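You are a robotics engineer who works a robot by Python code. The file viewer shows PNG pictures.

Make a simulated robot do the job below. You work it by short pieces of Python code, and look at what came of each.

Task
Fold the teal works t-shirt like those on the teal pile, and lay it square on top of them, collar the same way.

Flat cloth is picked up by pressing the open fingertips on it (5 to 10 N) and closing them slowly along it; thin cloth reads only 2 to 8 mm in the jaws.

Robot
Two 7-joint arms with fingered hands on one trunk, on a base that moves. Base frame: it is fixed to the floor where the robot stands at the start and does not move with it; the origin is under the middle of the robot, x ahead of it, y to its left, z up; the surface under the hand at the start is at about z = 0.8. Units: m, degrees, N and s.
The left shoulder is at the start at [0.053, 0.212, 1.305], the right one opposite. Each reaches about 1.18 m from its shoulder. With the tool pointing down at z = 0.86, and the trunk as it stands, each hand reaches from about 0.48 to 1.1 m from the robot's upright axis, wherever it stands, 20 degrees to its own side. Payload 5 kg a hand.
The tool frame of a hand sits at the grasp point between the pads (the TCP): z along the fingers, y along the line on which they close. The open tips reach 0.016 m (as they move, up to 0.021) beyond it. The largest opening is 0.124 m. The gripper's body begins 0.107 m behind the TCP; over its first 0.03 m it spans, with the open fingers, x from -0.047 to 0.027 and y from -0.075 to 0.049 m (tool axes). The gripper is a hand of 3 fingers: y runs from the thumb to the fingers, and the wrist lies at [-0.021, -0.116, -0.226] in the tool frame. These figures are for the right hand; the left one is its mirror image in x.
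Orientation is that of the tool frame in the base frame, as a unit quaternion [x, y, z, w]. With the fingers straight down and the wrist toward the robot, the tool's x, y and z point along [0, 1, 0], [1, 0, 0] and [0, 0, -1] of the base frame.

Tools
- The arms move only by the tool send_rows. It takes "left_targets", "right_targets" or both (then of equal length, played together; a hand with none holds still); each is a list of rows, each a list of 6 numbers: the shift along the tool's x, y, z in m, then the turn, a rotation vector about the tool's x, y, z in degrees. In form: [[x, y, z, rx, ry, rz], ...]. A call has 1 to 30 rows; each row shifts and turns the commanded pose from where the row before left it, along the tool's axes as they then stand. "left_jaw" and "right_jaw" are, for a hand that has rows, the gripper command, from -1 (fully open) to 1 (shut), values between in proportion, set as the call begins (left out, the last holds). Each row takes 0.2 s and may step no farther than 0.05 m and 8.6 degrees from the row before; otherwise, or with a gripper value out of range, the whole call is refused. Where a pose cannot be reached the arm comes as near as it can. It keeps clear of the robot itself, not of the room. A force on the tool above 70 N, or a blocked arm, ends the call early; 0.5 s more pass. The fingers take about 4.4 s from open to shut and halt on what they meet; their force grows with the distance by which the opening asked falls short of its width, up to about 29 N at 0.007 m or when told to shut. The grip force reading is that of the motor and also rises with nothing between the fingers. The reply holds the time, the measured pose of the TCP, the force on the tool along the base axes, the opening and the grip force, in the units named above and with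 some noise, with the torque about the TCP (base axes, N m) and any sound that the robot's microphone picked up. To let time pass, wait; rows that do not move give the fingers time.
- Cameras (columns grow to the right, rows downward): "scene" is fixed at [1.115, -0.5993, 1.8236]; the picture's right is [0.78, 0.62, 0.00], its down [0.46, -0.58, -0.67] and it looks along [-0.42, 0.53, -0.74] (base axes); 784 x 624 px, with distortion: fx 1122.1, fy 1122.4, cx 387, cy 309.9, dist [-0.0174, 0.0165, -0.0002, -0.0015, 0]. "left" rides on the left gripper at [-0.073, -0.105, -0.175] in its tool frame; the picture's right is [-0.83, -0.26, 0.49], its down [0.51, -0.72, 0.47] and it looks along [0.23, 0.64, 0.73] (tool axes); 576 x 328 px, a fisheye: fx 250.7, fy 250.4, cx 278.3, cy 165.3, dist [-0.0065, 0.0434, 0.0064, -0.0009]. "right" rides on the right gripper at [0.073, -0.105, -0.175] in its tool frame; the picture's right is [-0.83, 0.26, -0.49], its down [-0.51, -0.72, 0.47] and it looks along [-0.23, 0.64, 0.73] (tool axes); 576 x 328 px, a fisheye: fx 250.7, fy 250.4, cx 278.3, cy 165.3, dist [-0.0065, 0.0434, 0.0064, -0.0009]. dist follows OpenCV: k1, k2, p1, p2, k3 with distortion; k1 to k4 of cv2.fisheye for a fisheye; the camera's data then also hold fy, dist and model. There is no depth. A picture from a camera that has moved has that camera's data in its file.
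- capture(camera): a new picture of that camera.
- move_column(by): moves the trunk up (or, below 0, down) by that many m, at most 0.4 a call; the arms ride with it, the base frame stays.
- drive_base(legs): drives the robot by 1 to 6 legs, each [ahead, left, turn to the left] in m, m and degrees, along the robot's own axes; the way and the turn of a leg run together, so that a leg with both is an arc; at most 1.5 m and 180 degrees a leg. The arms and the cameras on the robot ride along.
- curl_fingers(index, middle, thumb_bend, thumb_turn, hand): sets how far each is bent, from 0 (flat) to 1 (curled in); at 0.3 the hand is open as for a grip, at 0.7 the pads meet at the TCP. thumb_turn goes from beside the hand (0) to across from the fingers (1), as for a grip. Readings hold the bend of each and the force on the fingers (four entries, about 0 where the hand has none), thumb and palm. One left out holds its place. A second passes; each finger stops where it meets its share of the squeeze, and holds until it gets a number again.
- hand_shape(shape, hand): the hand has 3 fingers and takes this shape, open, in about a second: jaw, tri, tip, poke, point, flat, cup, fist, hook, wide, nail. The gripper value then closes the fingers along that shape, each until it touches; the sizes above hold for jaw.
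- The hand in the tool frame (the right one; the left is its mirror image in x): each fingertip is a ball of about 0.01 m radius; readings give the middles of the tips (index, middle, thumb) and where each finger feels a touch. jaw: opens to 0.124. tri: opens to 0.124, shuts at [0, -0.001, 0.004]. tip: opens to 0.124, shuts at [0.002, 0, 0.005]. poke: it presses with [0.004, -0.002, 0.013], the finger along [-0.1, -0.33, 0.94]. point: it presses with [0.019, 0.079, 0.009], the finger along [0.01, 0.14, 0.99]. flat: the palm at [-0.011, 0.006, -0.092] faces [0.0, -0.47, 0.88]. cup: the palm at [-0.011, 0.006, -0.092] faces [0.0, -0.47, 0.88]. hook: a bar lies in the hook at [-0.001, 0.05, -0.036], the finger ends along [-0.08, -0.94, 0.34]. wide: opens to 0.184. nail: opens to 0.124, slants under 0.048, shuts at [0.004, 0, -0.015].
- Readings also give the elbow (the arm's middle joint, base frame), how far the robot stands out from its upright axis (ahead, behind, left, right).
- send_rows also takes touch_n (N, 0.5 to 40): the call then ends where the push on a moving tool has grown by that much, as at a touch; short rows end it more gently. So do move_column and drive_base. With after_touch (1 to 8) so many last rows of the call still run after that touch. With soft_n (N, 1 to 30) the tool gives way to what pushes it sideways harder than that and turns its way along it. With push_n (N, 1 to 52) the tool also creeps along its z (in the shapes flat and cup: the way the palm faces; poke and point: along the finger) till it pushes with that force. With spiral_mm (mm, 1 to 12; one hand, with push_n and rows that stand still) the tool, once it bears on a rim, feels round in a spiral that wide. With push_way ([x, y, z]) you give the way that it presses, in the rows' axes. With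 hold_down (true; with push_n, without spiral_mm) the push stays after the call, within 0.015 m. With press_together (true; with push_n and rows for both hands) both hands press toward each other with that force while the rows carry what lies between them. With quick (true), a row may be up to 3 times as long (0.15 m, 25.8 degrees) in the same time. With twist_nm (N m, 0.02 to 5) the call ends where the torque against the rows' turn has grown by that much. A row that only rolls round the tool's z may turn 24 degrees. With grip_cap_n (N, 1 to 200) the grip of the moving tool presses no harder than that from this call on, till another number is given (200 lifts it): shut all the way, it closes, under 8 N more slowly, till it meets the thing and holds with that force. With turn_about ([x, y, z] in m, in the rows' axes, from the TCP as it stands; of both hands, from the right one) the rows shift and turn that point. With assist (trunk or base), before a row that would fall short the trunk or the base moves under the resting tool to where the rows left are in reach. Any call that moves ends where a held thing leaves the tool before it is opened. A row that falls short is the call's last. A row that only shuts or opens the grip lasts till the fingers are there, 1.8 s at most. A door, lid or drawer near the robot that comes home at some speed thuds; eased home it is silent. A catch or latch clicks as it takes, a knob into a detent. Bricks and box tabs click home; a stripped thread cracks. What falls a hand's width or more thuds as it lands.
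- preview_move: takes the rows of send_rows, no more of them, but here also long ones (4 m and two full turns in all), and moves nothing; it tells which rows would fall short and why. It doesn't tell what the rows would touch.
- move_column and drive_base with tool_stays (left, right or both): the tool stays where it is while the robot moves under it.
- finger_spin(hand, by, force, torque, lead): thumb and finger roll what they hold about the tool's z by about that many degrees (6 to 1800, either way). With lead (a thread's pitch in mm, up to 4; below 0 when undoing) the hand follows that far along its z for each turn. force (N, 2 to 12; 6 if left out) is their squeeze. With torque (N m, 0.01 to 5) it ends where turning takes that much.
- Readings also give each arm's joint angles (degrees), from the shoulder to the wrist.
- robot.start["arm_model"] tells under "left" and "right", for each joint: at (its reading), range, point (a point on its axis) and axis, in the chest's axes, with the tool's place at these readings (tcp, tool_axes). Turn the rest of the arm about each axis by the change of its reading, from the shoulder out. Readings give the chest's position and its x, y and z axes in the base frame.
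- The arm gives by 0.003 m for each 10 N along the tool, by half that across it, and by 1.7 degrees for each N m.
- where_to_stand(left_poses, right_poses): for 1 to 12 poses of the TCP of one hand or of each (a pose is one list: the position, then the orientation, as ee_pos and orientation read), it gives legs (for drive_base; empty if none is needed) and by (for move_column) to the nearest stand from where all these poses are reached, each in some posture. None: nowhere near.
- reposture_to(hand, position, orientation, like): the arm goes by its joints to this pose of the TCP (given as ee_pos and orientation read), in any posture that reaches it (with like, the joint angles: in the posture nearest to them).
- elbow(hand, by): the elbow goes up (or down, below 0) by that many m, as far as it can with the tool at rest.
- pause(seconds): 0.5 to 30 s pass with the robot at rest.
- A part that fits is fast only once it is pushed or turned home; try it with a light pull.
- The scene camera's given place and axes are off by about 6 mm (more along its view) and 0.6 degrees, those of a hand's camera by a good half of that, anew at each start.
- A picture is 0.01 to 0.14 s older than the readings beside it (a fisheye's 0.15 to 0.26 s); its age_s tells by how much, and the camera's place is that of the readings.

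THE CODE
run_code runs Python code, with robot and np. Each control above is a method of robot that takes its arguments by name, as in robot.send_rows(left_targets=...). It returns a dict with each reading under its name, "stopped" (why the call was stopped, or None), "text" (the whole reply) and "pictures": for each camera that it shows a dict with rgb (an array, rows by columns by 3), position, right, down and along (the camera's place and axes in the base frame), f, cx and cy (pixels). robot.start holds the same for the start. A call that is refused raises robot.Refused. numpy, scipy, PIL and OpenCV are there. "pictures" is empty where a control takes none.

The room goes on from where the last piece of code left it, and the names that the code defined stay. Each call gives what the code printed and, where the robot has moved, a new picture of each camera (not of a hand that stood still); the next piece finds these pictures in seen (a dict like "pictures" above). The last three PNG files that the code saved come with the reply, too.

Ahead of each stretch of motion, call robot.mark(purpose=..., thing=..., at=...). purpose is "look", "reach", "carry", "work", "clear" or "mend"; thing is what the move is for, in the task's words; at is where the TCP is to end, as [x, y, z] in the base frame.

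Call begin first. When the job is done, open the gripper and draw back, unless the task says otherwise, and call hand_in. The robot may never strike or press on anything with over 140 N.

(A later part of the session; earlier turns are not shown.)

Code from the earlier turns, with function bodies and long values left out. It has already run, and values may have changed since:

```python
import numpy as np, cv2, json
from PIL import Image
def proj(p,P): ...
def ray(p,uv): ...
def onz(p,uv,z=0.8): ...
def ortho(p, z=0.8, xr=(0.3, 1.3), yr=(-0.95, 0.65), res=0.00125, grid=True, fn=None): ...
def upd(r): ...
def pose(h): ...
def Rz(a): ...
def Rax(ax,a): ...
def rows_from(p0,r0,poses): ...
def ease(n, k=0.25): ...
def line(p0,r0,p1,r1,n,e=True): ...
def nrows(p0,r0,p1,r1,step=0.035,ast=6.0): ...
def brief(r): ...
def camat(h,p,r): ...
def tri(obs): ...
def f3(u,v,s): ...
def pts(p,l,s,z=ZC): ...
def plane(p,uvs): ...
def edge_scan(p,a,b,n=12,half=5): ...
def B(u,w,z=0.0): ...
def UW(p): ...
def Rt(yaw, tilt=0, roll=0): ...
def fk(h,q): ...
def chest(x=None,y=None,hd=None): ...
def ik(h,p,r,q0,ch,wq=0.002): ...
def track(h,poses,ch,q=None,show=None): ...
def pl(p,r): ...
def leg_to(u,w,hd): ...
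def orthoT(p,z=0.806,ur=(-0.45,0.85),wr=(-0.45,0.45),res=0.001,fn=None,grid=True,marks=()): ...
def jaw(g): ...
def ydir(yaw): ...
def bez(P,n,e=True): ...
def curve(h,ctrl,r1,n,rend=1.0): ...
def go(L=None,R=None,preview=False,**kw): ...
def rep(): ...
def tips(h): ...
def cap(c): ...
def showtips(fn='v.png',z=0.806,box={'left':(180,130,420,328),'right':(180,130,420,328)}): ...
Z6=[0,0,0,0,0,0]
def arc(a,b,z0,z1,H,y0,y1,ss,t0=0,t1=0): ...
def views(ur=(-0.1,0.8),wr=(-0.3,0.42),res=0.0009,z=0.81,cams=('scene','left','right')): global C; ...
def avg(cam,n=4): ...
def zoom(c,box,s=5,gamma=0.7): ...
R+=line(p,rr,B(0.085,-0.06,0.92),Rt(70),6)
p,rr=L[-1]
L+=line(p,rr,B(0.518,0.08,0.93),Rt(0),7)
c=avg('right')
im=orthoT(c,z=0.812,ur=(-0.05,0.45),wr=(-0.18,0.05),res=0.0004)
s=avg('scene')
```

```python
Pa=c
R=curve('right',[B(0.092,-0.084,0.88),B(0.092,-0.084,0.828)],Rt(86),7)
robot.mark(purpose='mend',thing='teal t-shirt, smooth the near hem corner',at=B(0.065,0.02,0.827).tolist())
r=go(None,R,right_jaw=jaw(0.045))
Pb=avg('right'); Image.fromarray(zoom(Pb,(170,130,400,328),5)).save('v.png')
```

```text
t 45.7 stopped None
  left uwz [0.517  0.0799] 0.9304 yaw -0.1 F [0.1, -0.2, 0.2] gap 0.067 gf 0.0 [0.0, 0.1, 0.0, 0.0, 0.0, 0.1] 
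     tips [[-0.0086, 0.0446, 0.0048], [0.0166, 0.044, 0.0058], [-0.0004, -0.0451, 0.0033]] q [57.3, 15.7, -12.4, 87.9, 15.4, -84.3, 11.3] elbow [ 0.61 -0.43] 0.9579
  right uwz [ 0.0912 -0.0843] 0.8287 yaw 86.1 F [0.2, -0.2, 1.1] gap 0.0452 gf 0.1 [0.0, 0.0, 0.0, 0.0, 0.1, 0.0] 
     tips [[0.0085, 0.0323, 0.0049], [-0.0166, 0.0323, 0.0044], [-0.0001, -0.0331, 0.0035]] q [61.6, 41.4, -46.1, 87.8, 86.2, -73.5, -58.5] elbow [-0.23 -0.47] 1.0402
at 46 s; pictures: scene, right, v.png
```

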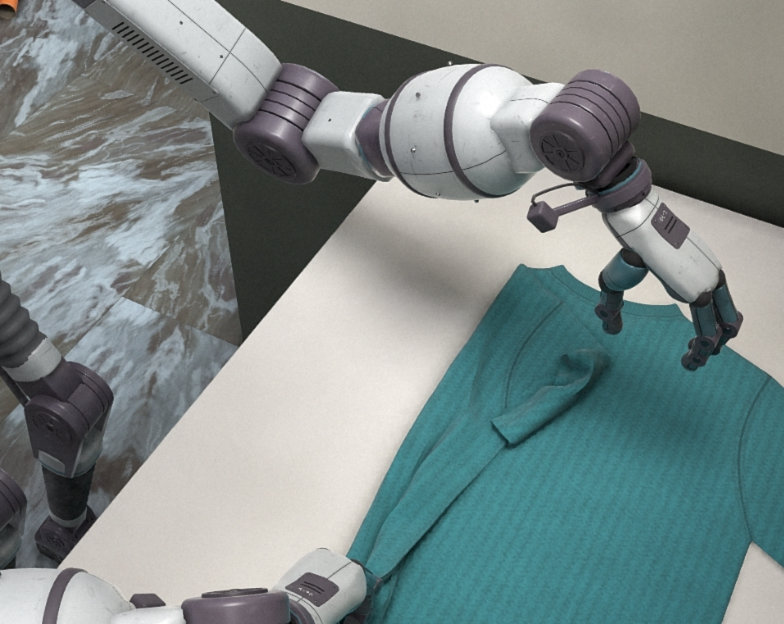

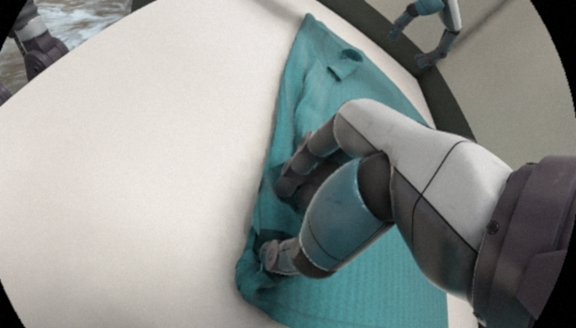

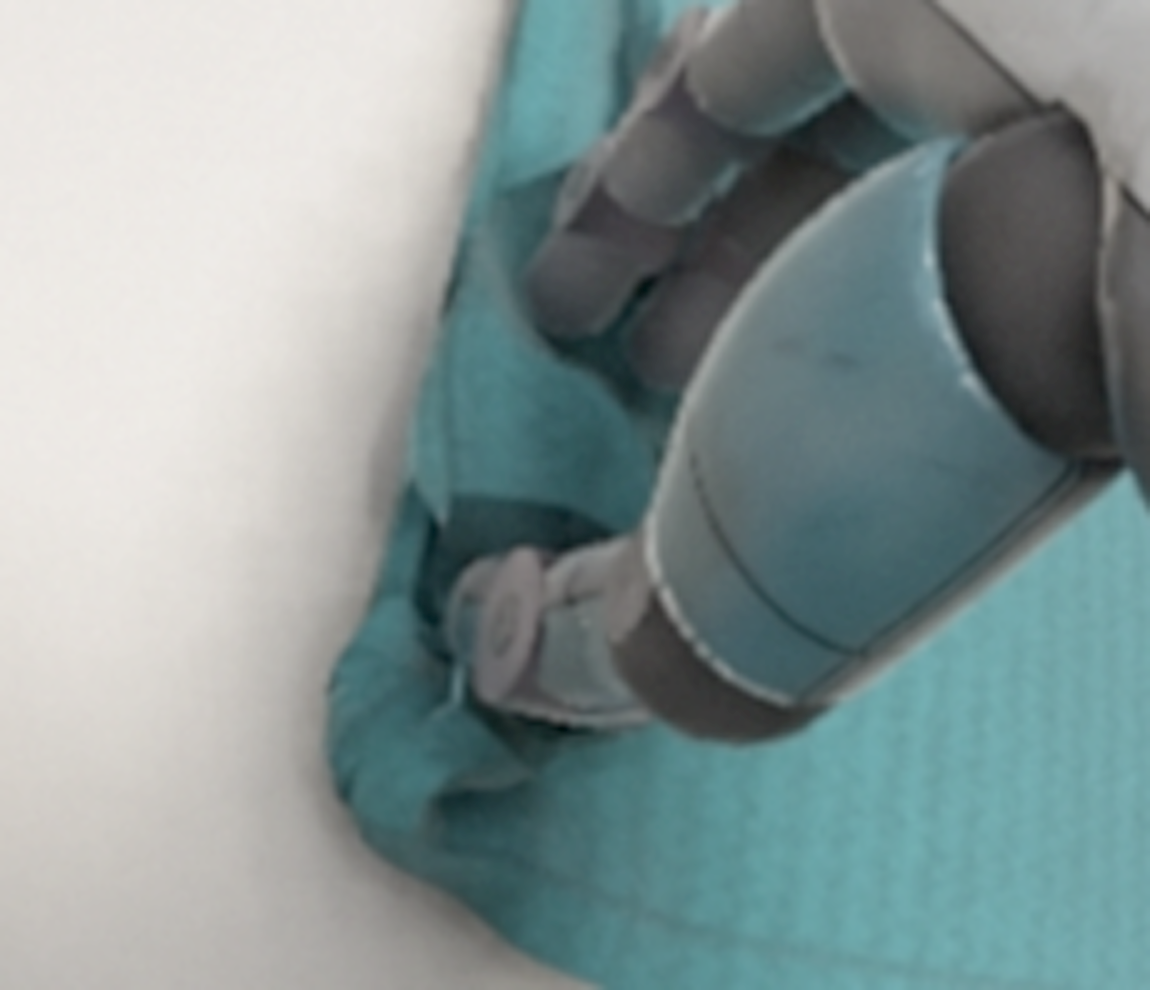

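```python
def zp(u,v,box,s): return (box[0]+(u+0.5)/s-0.5,box[1]+(v+0.5)/s-0.5)
for a,b in [((262,700),(445,520)),((245,380),(470,228)),((283,880),(458,690)),((172,860),(330,700)),((380,680),(560,500))]:
    X,e=tri([(Pa,zp(*a,(170,130),6)),(Pb,zp(*b,(170,130),5))]); print(UW(X).round(3),X[2].round(3),e)
print(UW(tips('right')).round(3),tips('right')[:,2].round(3))
Pa8=zoom(Pa,(190,170,270,310),8,0.6); Pb8=zoom(Pb,(225,165,315,305),8,0.6)
def sharp(im): 
    f=im.astype(np.float32); return np.clip(f+1.5*(f-cv2.GaussianBlur(f,(0,0),14)),0,255).astype(np.uint8)
Image.fromarray(np.hstack([sharp(Pa8),sharp(Pb8)])).save('v.png')
```

```text
[ 0.081 -0.087] 0.794 [array([-1.1, -0.7]), array([1.2, 1.2])]
[ 0.166 -0.09 ] 0.768 [array([-1.4, -0.6]), array([1.5, 1.1])]
[ 0.04 -0.09] 0.828 [array([-1. , -0.9]), array([1.1, 1.5])]
[ 0.045 -0.098] 0.783 [array([1.4, 1.4]), array([-1.3, -2.2])]
[ 0.086 -0.07 ] 0.811 [array([-3.2, -1.9]), array([3.5, 3.2])]
[[ 0.124 -0.091]
 [ 0.122 -0.065]
 [ 0.058 -0.086]] [0.824 0.824 0.825]
at 46 s; pictures: v.png
```

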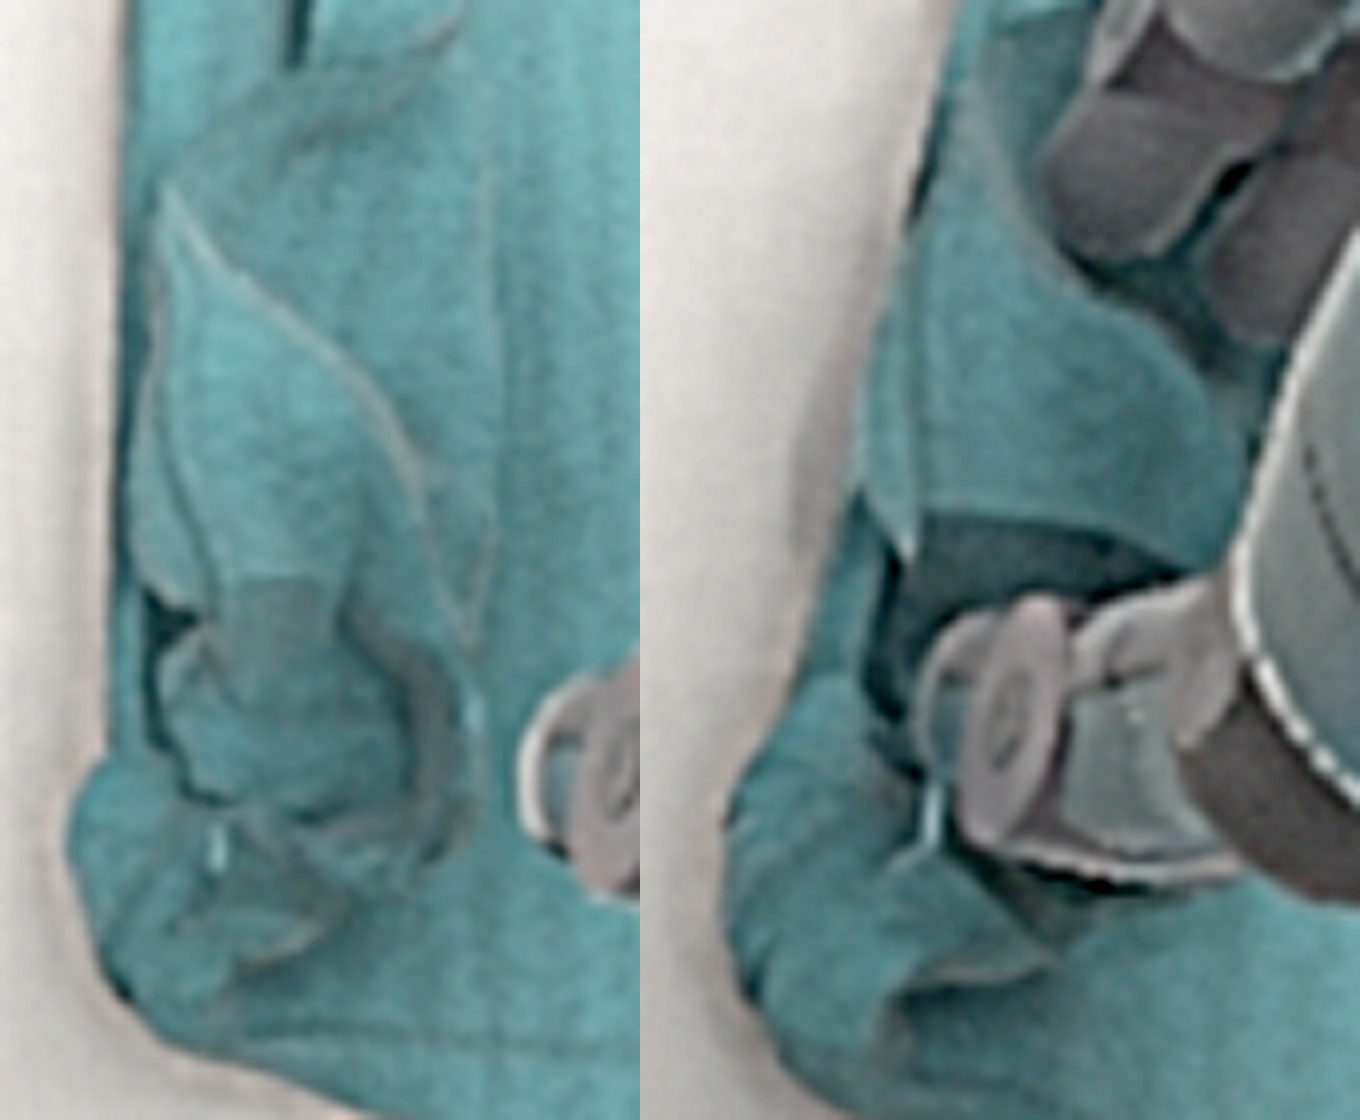

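```python
R=curve('right',[B(0.074,-0.035,0.8275)],Rt(86),6)
r=go(None,R,right_jaw=jaw(0.06))
Pb=avg('right'); Image.fromarray(zoom(Pb,(150,130,400,328),5)).save('v.png')
```

```text
t 47.4 stopped None
  left uwz [0.517  0.0799] 0.9302 yaw -0.1 F [0.0, -0.1, 0.0] gap 0.067 gf 0.1 [0.0, 0.0, 0.0, 0.0, 0.1, 0.0] 
     tips [[-0.0086, 0.0446, 0.0048], [0.0166, 0.044, 0.0058], [-0.0004, -0.0451, 0.0033]] q [57.3, 15.7, -12.4, 87.9, 15.4, -84.3, 11.3] elbow [ 0.61 -0.43] 0.9579
  right uwz [ 0.0739 -0.0346] 0.8268 yaw 86.1 F [0.0, -0.1, 0.3] gap 0.0495 gf 2.1 [0.0, 0.0, 0.0, 0.0, 0.0, 0.1] 
     tips [[0.0077, 0.0323, 0.003], [-0.0155, 0.0345, 0.0046], [-0.0002, -0.0334, 0.0037]] q [65.5, 37.8, -45.8, 77.6, 87.1, -75.9, -64.2] elbow [-0.2  -0.44] 1.046
at 47 s; pictures: scene, right, v.png
```

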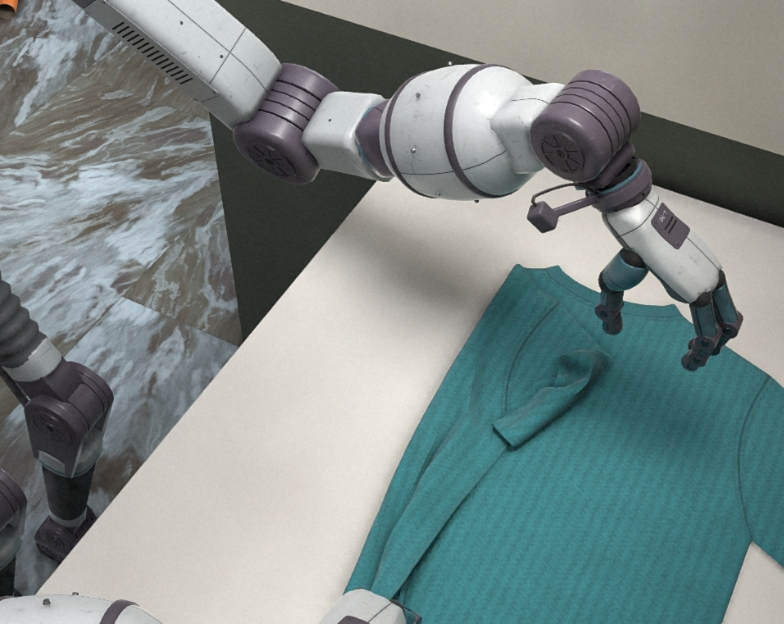

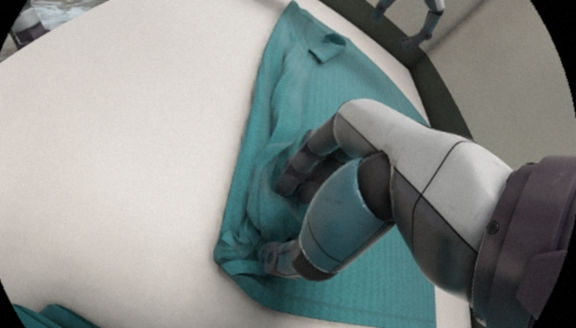

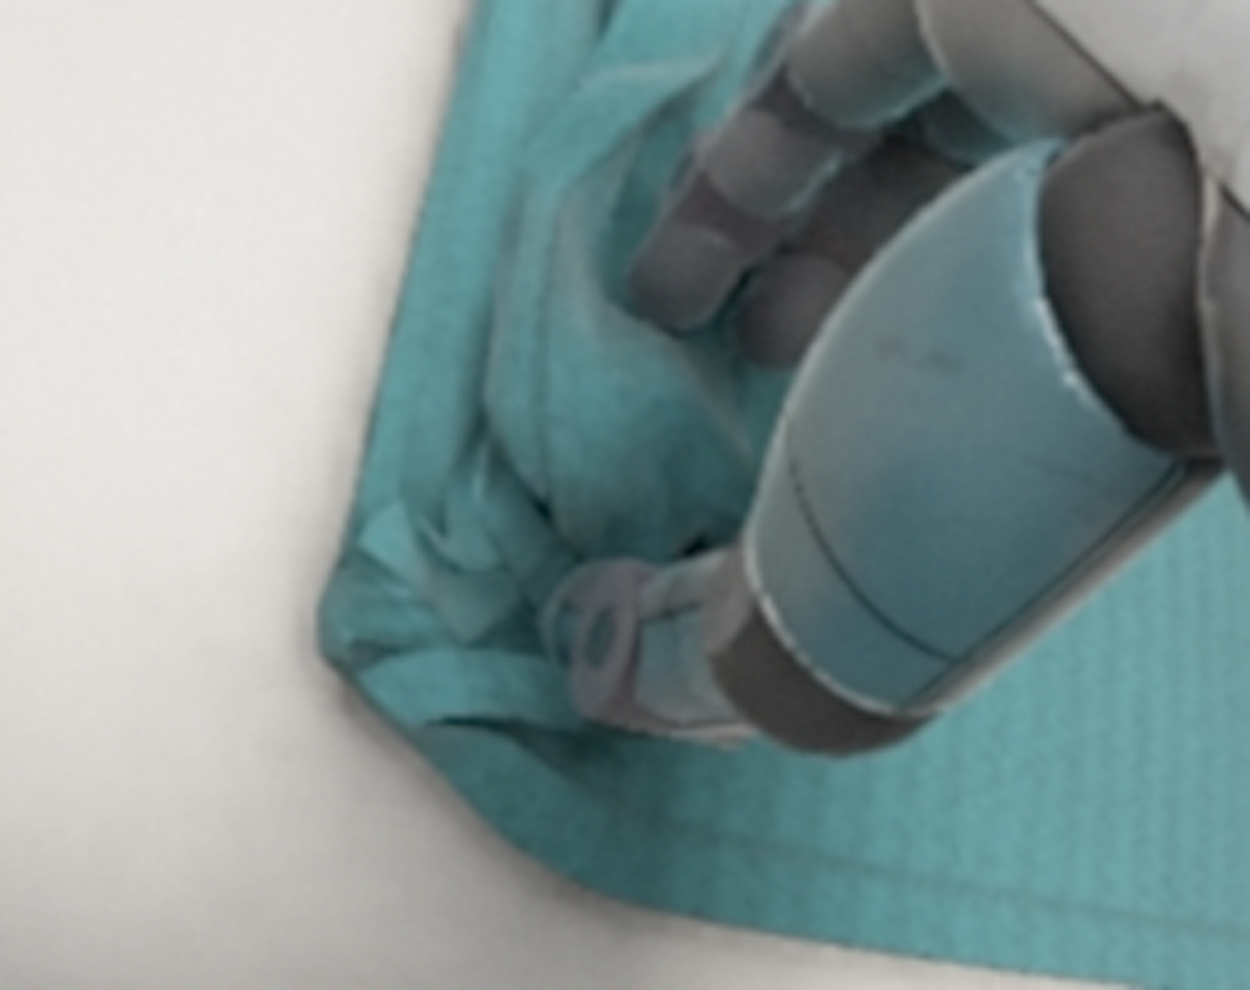

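```python
print(UW(onz(Pb,[zp(490,400,(150,130),5),zp(560,200,(150,130),5),zp(320,620,(150,130),5)],0.822)).round(3))
rows=[[0.003,-0.001,-0.001,0,0,0]]*3+[[0,-0.0027,0,0,0,0]]*7+[Z6]*2
robot.mark(purpose='mend',thing='teal t-shirt, lay the near hem corner anew',at=B(0.05,-0.1,0.89).tolist())
r=upd(robot.send_rows(right_targets=rows,right_jaw=1)); rep()
R=curve('right',[B(0.052,-0.06,0.86),B(0.052,-0.085,0.872)],Rt(86),6)
r=go(None,R)
Pb=avg('right'); Image.fromarray(zoom(Pb,(150,90,400,328),5)).save('v.png')
```

```text
[[ 0.067 -0.065]
 [ 0.111 -0.064]
 [ 0.021 -0.08 ]]
t 50.0 stopped None
  left uwz [0.5172 0.0799] 0.9301 yaw -0.1 F [0.1, -0.2, 0.0] gap 0.067 gf 0.0 [0.1, 0.1, 0.0, 0.0, 0.0, 0.1] 
     tips [[-0.0086, 0.0446, 0.0048], [0.0166, 0.044, 0.0058], [-0.0004, -0.0451, 0.0033]] q [57.4, 15.7, -12.4, 88.0, 15.4, -84.4, 11.3] elbow [ 0.61 -0.43] 0.9569
  right uwz [ 0.0529 -0.0457] 0.8298 yaw 85.9 F [0.1, 0.6, 0.2] gap 0.005 gf 28.7 [0.0, 0.0, 0.0, 0.0, 0.1, 0.0] 
     tips [[0.0052, 0.0123, 0.0044], [-0.0156, 0.0071, 0.0013], [-0.001, -0.0065, -0.0001]] q [65.2, 40.2, -45.8, 79.1, 88.6, -76.2, -64.5] elbow [-0.22 -0.45] 1.0523
t 51.7 stopped None
  left uwz [0.517  0.0798] 0.9302 yaw -0.1 F [-0.2, -0.3, 0.3] gap 0.067 gf 0.0 [0.0, 0.0, 0.0, 0.0, 0.0, 0.1] 
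     tips [[-0.0086, 0.0446, 0.0048], [0.0166, 0.044, 0.0058], [-0.0004, -0.0451, 0.0033]] q [57.4, 15.7, -12.4, 88.0, 15.4, -84.4, 11.3] elbow [ 0.61 -0.43] 0.9569
  right uwz [ 0.0518 -0.085 ] 0.8719 yaw 85.9 F [0.1, 0.3, -0.1] gap 0.0046 gf 28.9 [0.0, 0.0, 0.1, 0.0, 0.0, 0.0] 
     tips [[0.0033, 0.0116, 0.0053], [-0.0165, 0.0068, 0.0025], [-0.001, -0.0065, -0.0001]] q [63.1, 45.2, -43.8, 89.7, 89.4, -76.6, -58.6] elbow [-0.25 -0.47] 1.062
at 52 s; pictures: scene, right, v.png
```

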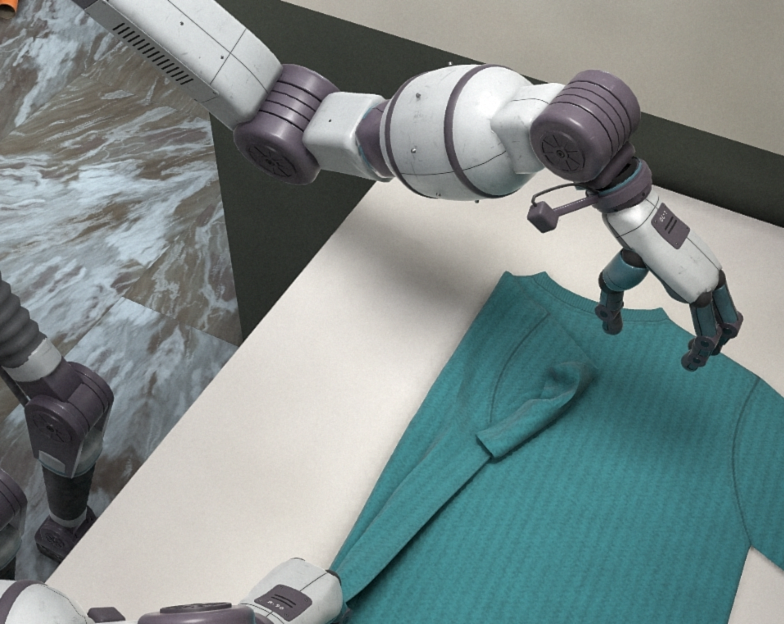

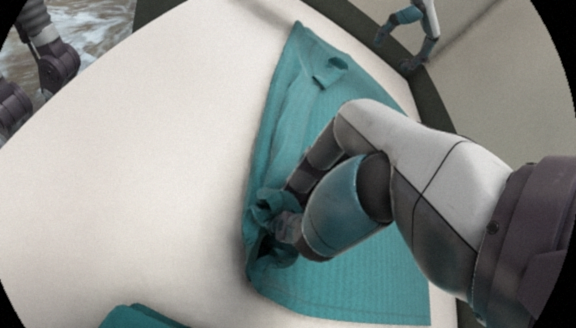

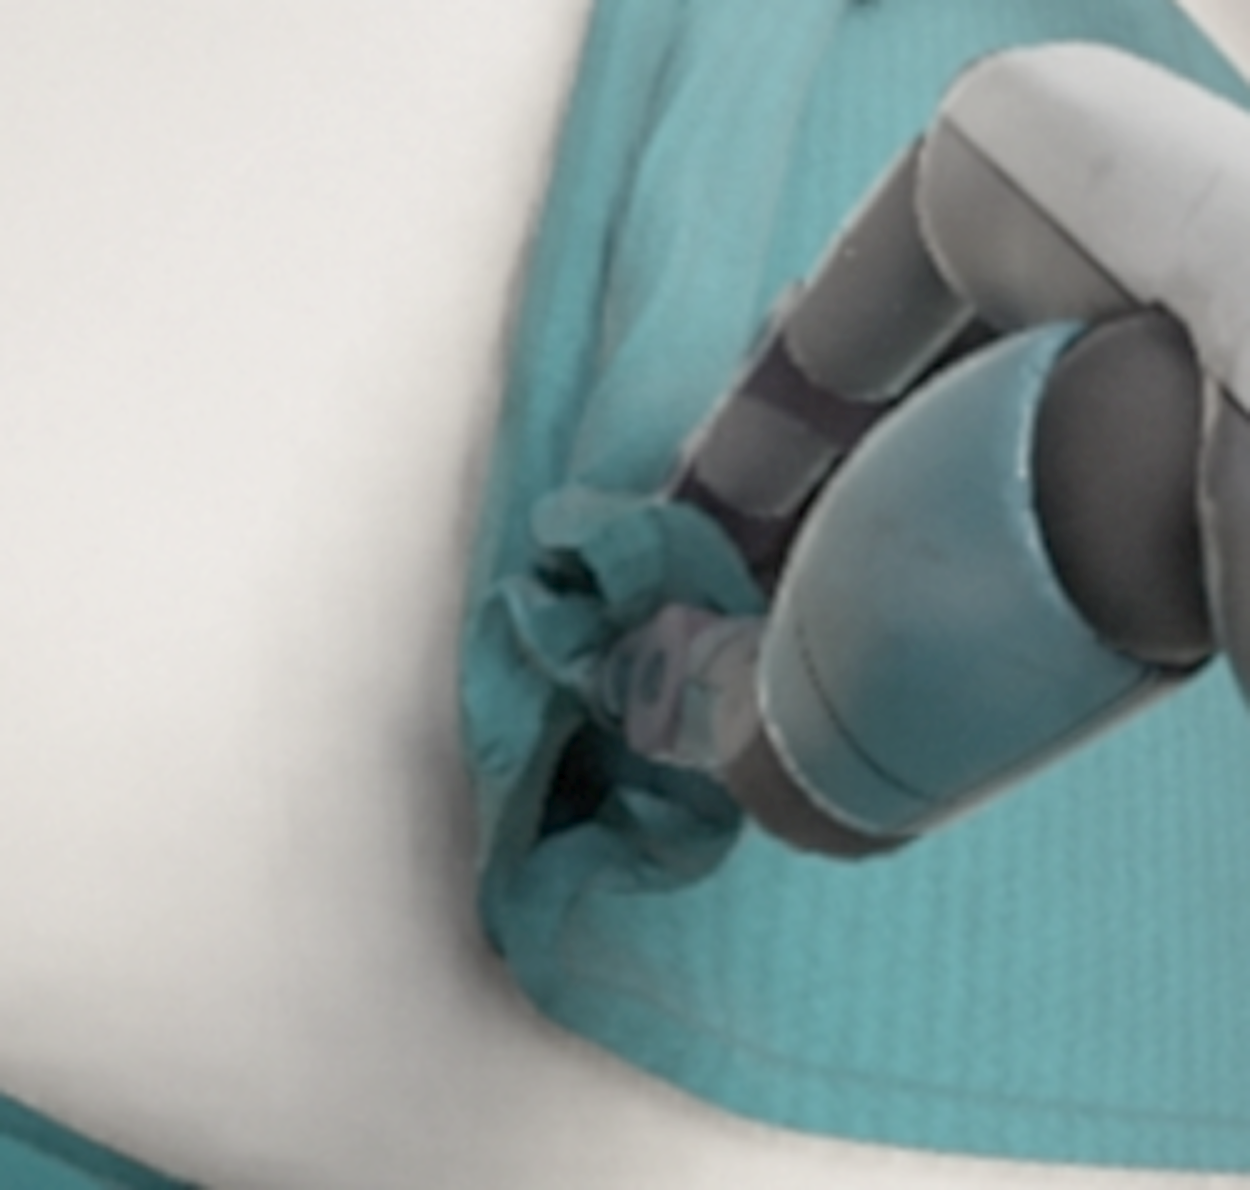

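```python
R=curve('right',[B(0.085,-0.15,0.885),B(0.10,-0.18,0.86),B(0.10,-0.183,0.832)],Rt(76),9)
robot.mark(purpose='mend',thing='teal t-shirt, spread the near hem corner',at=B(0.10,-0.183,0.825).tolist())
r=go(None,R)
Pb=avg('right'); Image.fromarray(zoom(Pb,(150,90,400,328),4)).save('v.png')
orthoT(Pb,ur=(-0.1,0.7),wr=(-0.3,0.2),res=0.0007,fn='o.png');
```

```text
t 54.6 stopped None
  left uwz [0.5171 0.0799] 0.9301 yaw -0.1 F [-0.1, 0.0, 0.4] gap 0.067 gf 0.0 [0.1, 0.0, 0.1, 0.1, 0.0, 0.1] 
     tips [[-0.0086, 0.0446, 0.0048], [0.0166, 0.044, 0.0058], [-0.0004, -0.0451, 0.0033]] q [57.3, 15.7, -12.4, 87.9, 15.4, -84.3, 11.3] elbow [ 0.61 -0.43] 0.9569
  right uwz [ 0.0992 -0.183 ] 0.8333 yaw 76.3 F [0.4, 0.0, -0.2] gap 0.0046 gf 29.2 [0.0, 0.0, 0.1, 0.1, 0.1, 0.1] 
     tips [[0.0033, 0.0116, 0.0053], [-0.0165, 0.0068, 0.0025], [-0.001, -0.0065, -0.0001]] q [51.9, 50.9, -44.6, 107.4, 80.1, -64.4, -39.7] elbow [-0.29 -0.54] 1.0461
at 55 s; pictures: scene, right, v.png, o.png
```

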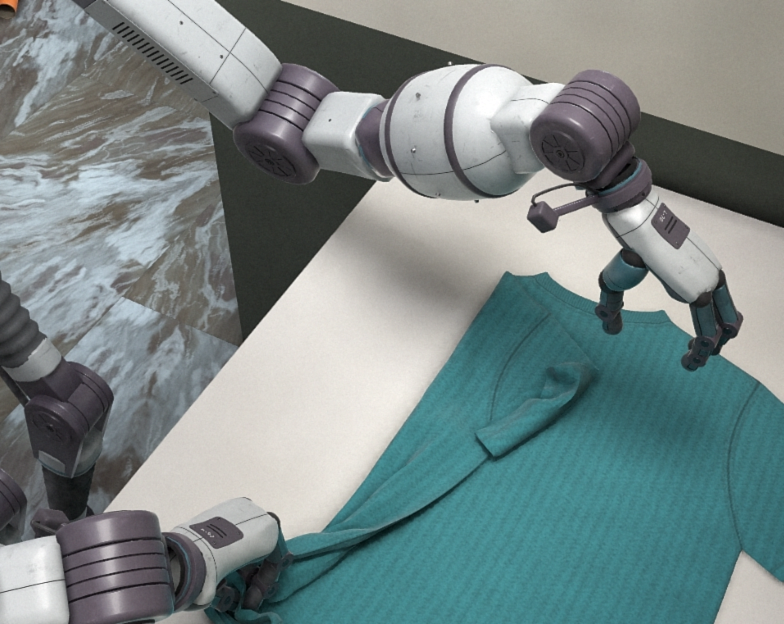

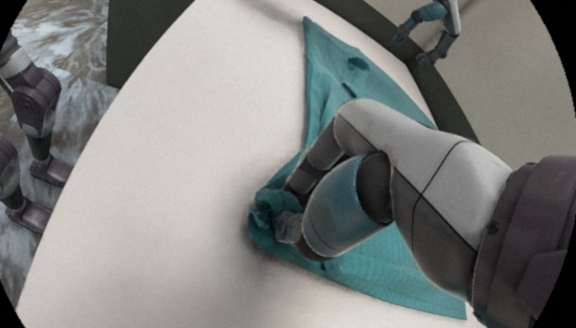

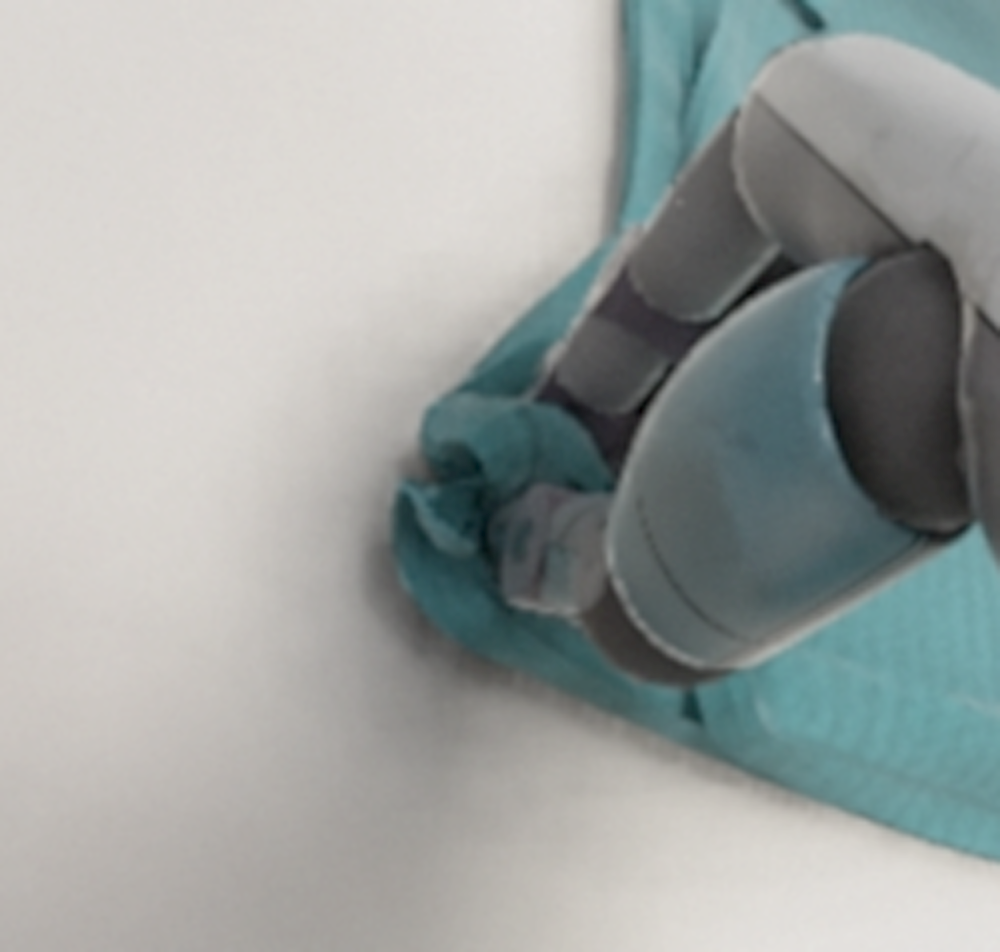

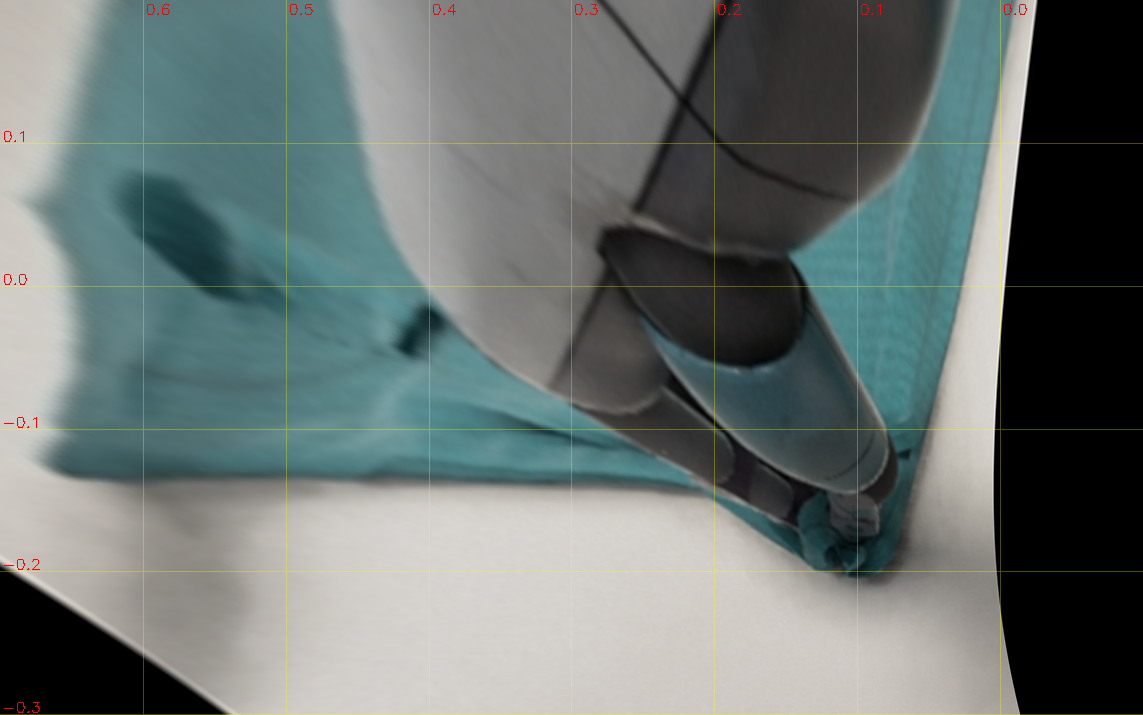

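```python
rows=[[0,0,0.004,0,0,0]]*2+[Z6]*2
r=upd(robot.send_rows(right_targets=rows,push_n=3)); rep()
rows=[[0,-0.0031,0,0,0,0]]*14+[Z6]*2
r=upd(robot.send_rows(right_targets=rows,right_jaw=jaw(0.085),push_n=3)); rep()
Pb=avg('right'); Image.fromarray(zoom(Pb,(150,90,400,328),4)).save('v.png')
orthoT(Pb,ur=(-0.1,0.7),wr=(-0.3,0.2),res=0.0007,fn='o.png');
```

```text
t 55.6 stopped None
  left uwz [0.5171 0.0799] 0.9301 yaw -0.1 F [-0.1, 0.0, 0.3] gap 0.067 gf 0.0 [0.0, 0.1, 0.0, 0.0, 0.1, 0.0] 
     tips [[-0.0086, 0.0446, 0.0048], [0.0166, 0.044, 0.0058], [-0.0004, -0.0451, 0.0033]] q [57.3, 15.7, -12.4, 87.9, 15.4, -84.3, 11.3] elbow [ 0.61 -0.43] 0.9569
  right uwz [ 0.0999 -0.1831] 0.8218 yaw 76.3 F [0.5, 0.0, 0.9] gap 0.0046 gf 29.1 [0.0, 0.0, 0.0, 0.0, 0.0, 0.0] 
     tips [[0.0033, 0.0116, 0.0053], [-0.0165, 0.0068, 0.0025], [-0.001, -0.0065, -0.0001]] q [51.3, 50.5, -44.9, 106.6, 79.7, -63.7, -40.4] elbow [-0.28 -0.54] 1.0421
t 59.2 stopped None
  left uwz [0.5171 0.0796] 0.9299 yaw -0.1 F [-0.1, 0.1, 0.4] gap 0.067 gf 0.0 [0.0, 0.0, 0.0, 0.0, 0.1, 0.0] 
     tips [[-0.0086, 0.0446, 0.0048], [0.0166, 0.044, 0.0058], [-0.0004, -0.0451, 0.0033]] q [57.3, 15.7, -12.4, 87.9, 15.4, -84.3, 11.3] elbow [ 0.62 -0.43] 0.9572
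  right uwz [ 0.058  -0.1934] 0.8195 yaw 76.3 F [0.0, 0.8, 3.4] gap 0.0851 gf 0.0 [0.1, 0.0, 0.0, 0.0, 0.0, 0.1] 
     tips [[0.0075, 0.052, 0.0052], [-0.0157, 0.0526, 0.005], [0.0, -0.0535, 0.0045]] q [48.6, 54.7, -42.6, 106.6, 83.8, -62.3, -45.0] elbow [-0.31 -0.57] 1.0569
at 59 s; pictures: scene, right, v.png, o.png
```

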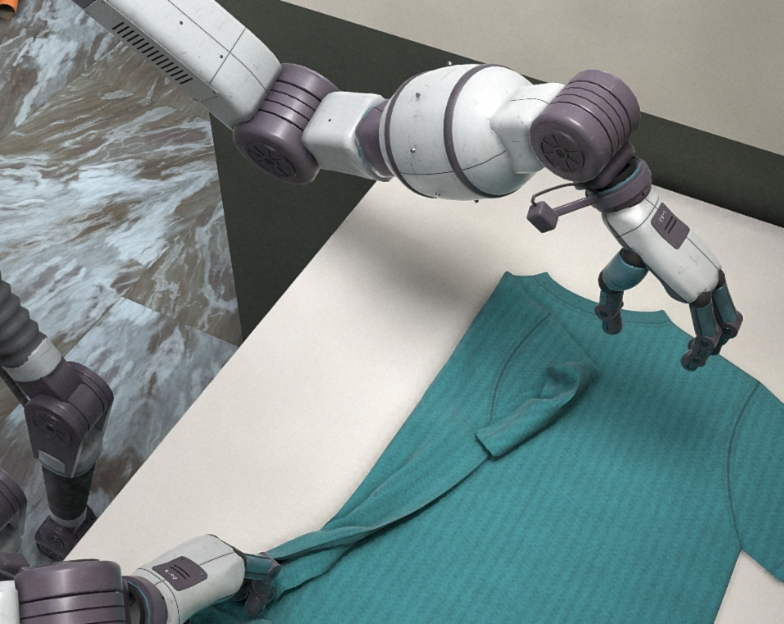

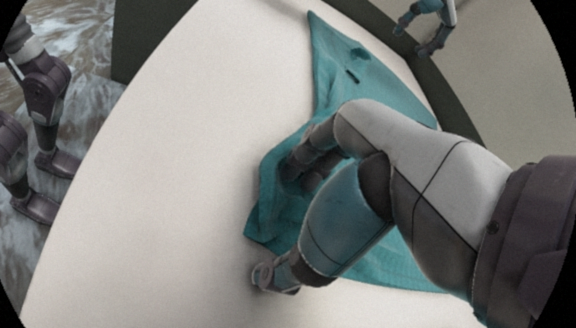

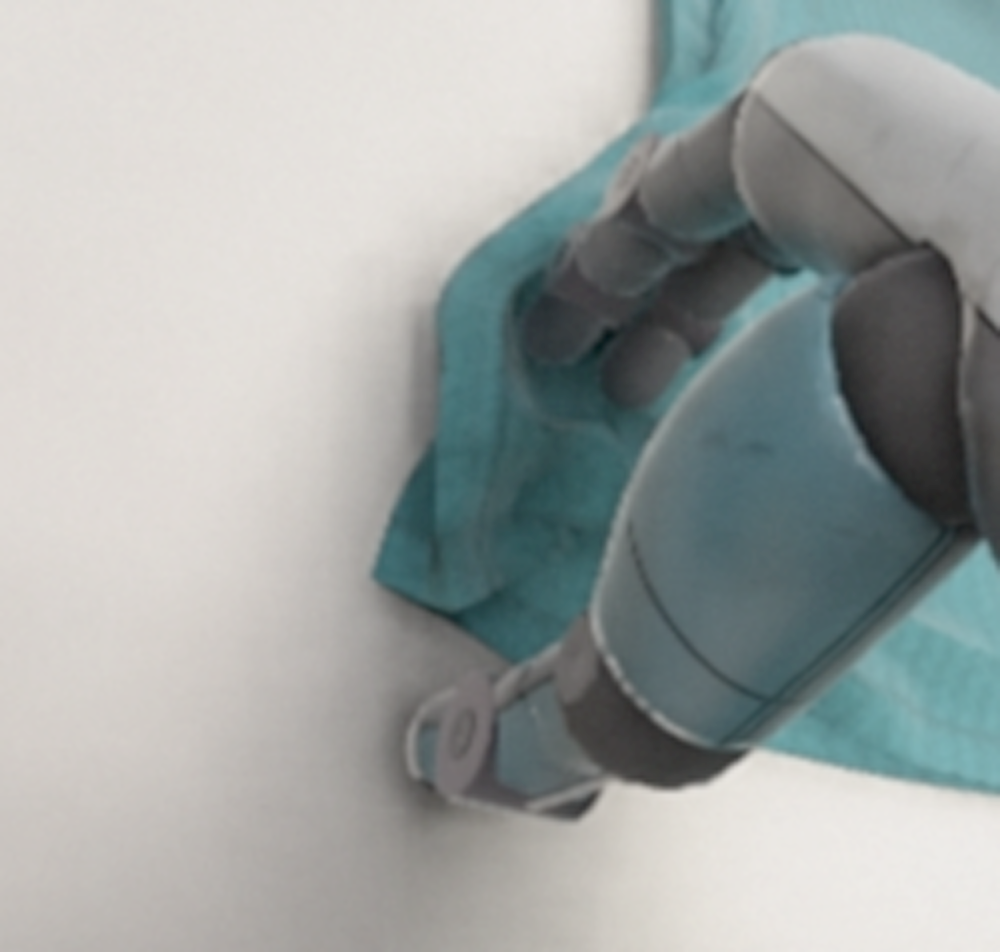

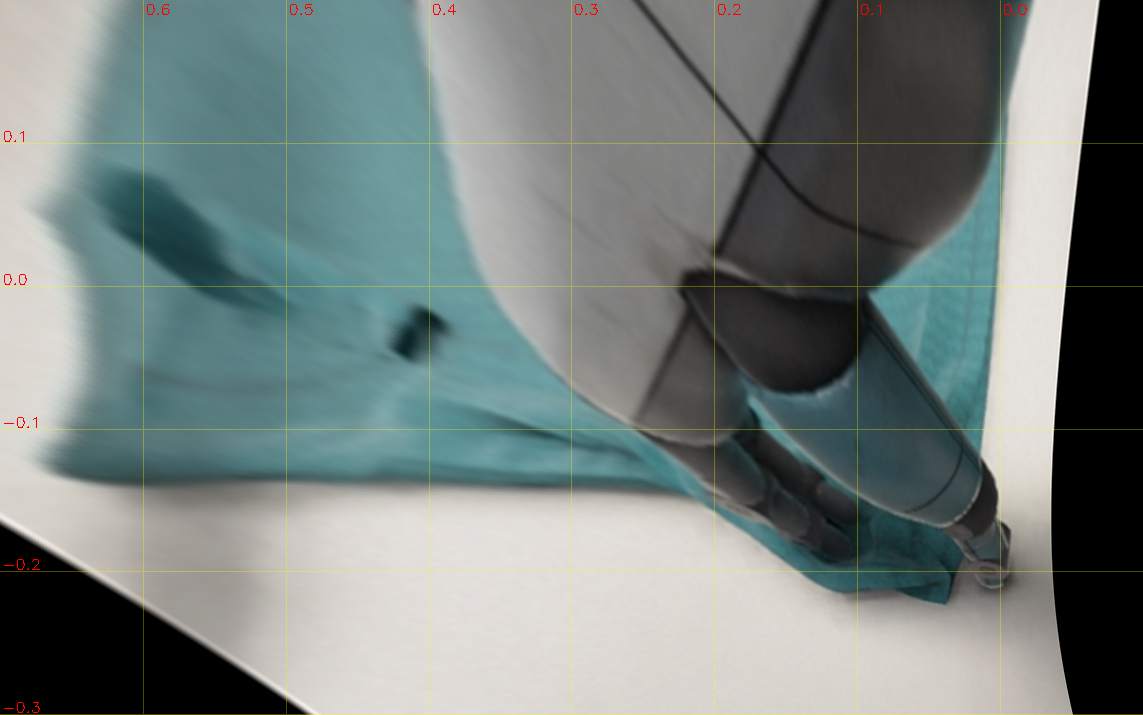

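```python
p0,r0=pose('right')
R=line(p0,r0,p0+[0,0,0.025],r0,2,e=False); p,rr=R[-1]
R+=line(p,rr,B(0.06,-0.20,0.865),Rt(12),10)
r=go(None,R,right_jaw=jaw(0.05))
Pb=avg('right'); Image.fromarray(zoom(Pb,(100,60,400,328),4)).save('v.png')
orthoT(Pb,ur=(-0.1,0.6),wr=(-0.3,0.2),res=0.0006,fn='o.png',marks=UW(tips('right')));
Image.fromarray(zoom(avg('scene'),(150,380,560,624),3)).save('v2.png')
```

```text
t 62.1 stopped None
  left uwz [0.517  0.0801] 0.9302 yaw -0.1 F [0.3, -0.3, 0.1] gap 0.067 gf 0.1 [0.0, 0.0, 0.0, 0.0, 0.0, 0.0] 
     tips [[-0.0086, 0.0446, 0.0048], [0.0166, 0.044, 0.0058], [-0.0004, -0.0451, 0.0033]] q [57.3, 15.7, -12.4, 87.9, 15.4, -84.3, 11.3] elbow [ 0.61 -0.43] 0.958
  right uwz [ 0.0604 -0.2002] 0.8635 yaw 11.6 F [-0.1, 0.2, -0.5] gap 0.0495 gf 0.1 [0.0, 0.0, 0.0, 0.0, 0.1, 0.0] 
     tips [[0.008, 0.0337, 0.0049], [-0.0161, 0.0355, 0.0054], [0.0, -0.0359, 0.0028]] q [37.3, 52.2, -33.9, 126.7, 30.9, -72.9, 39.0] elbow [-0.3  -0.61] 1.0191
at 62 s; pictures: scene, right, v.png, o.png, v2.png
```

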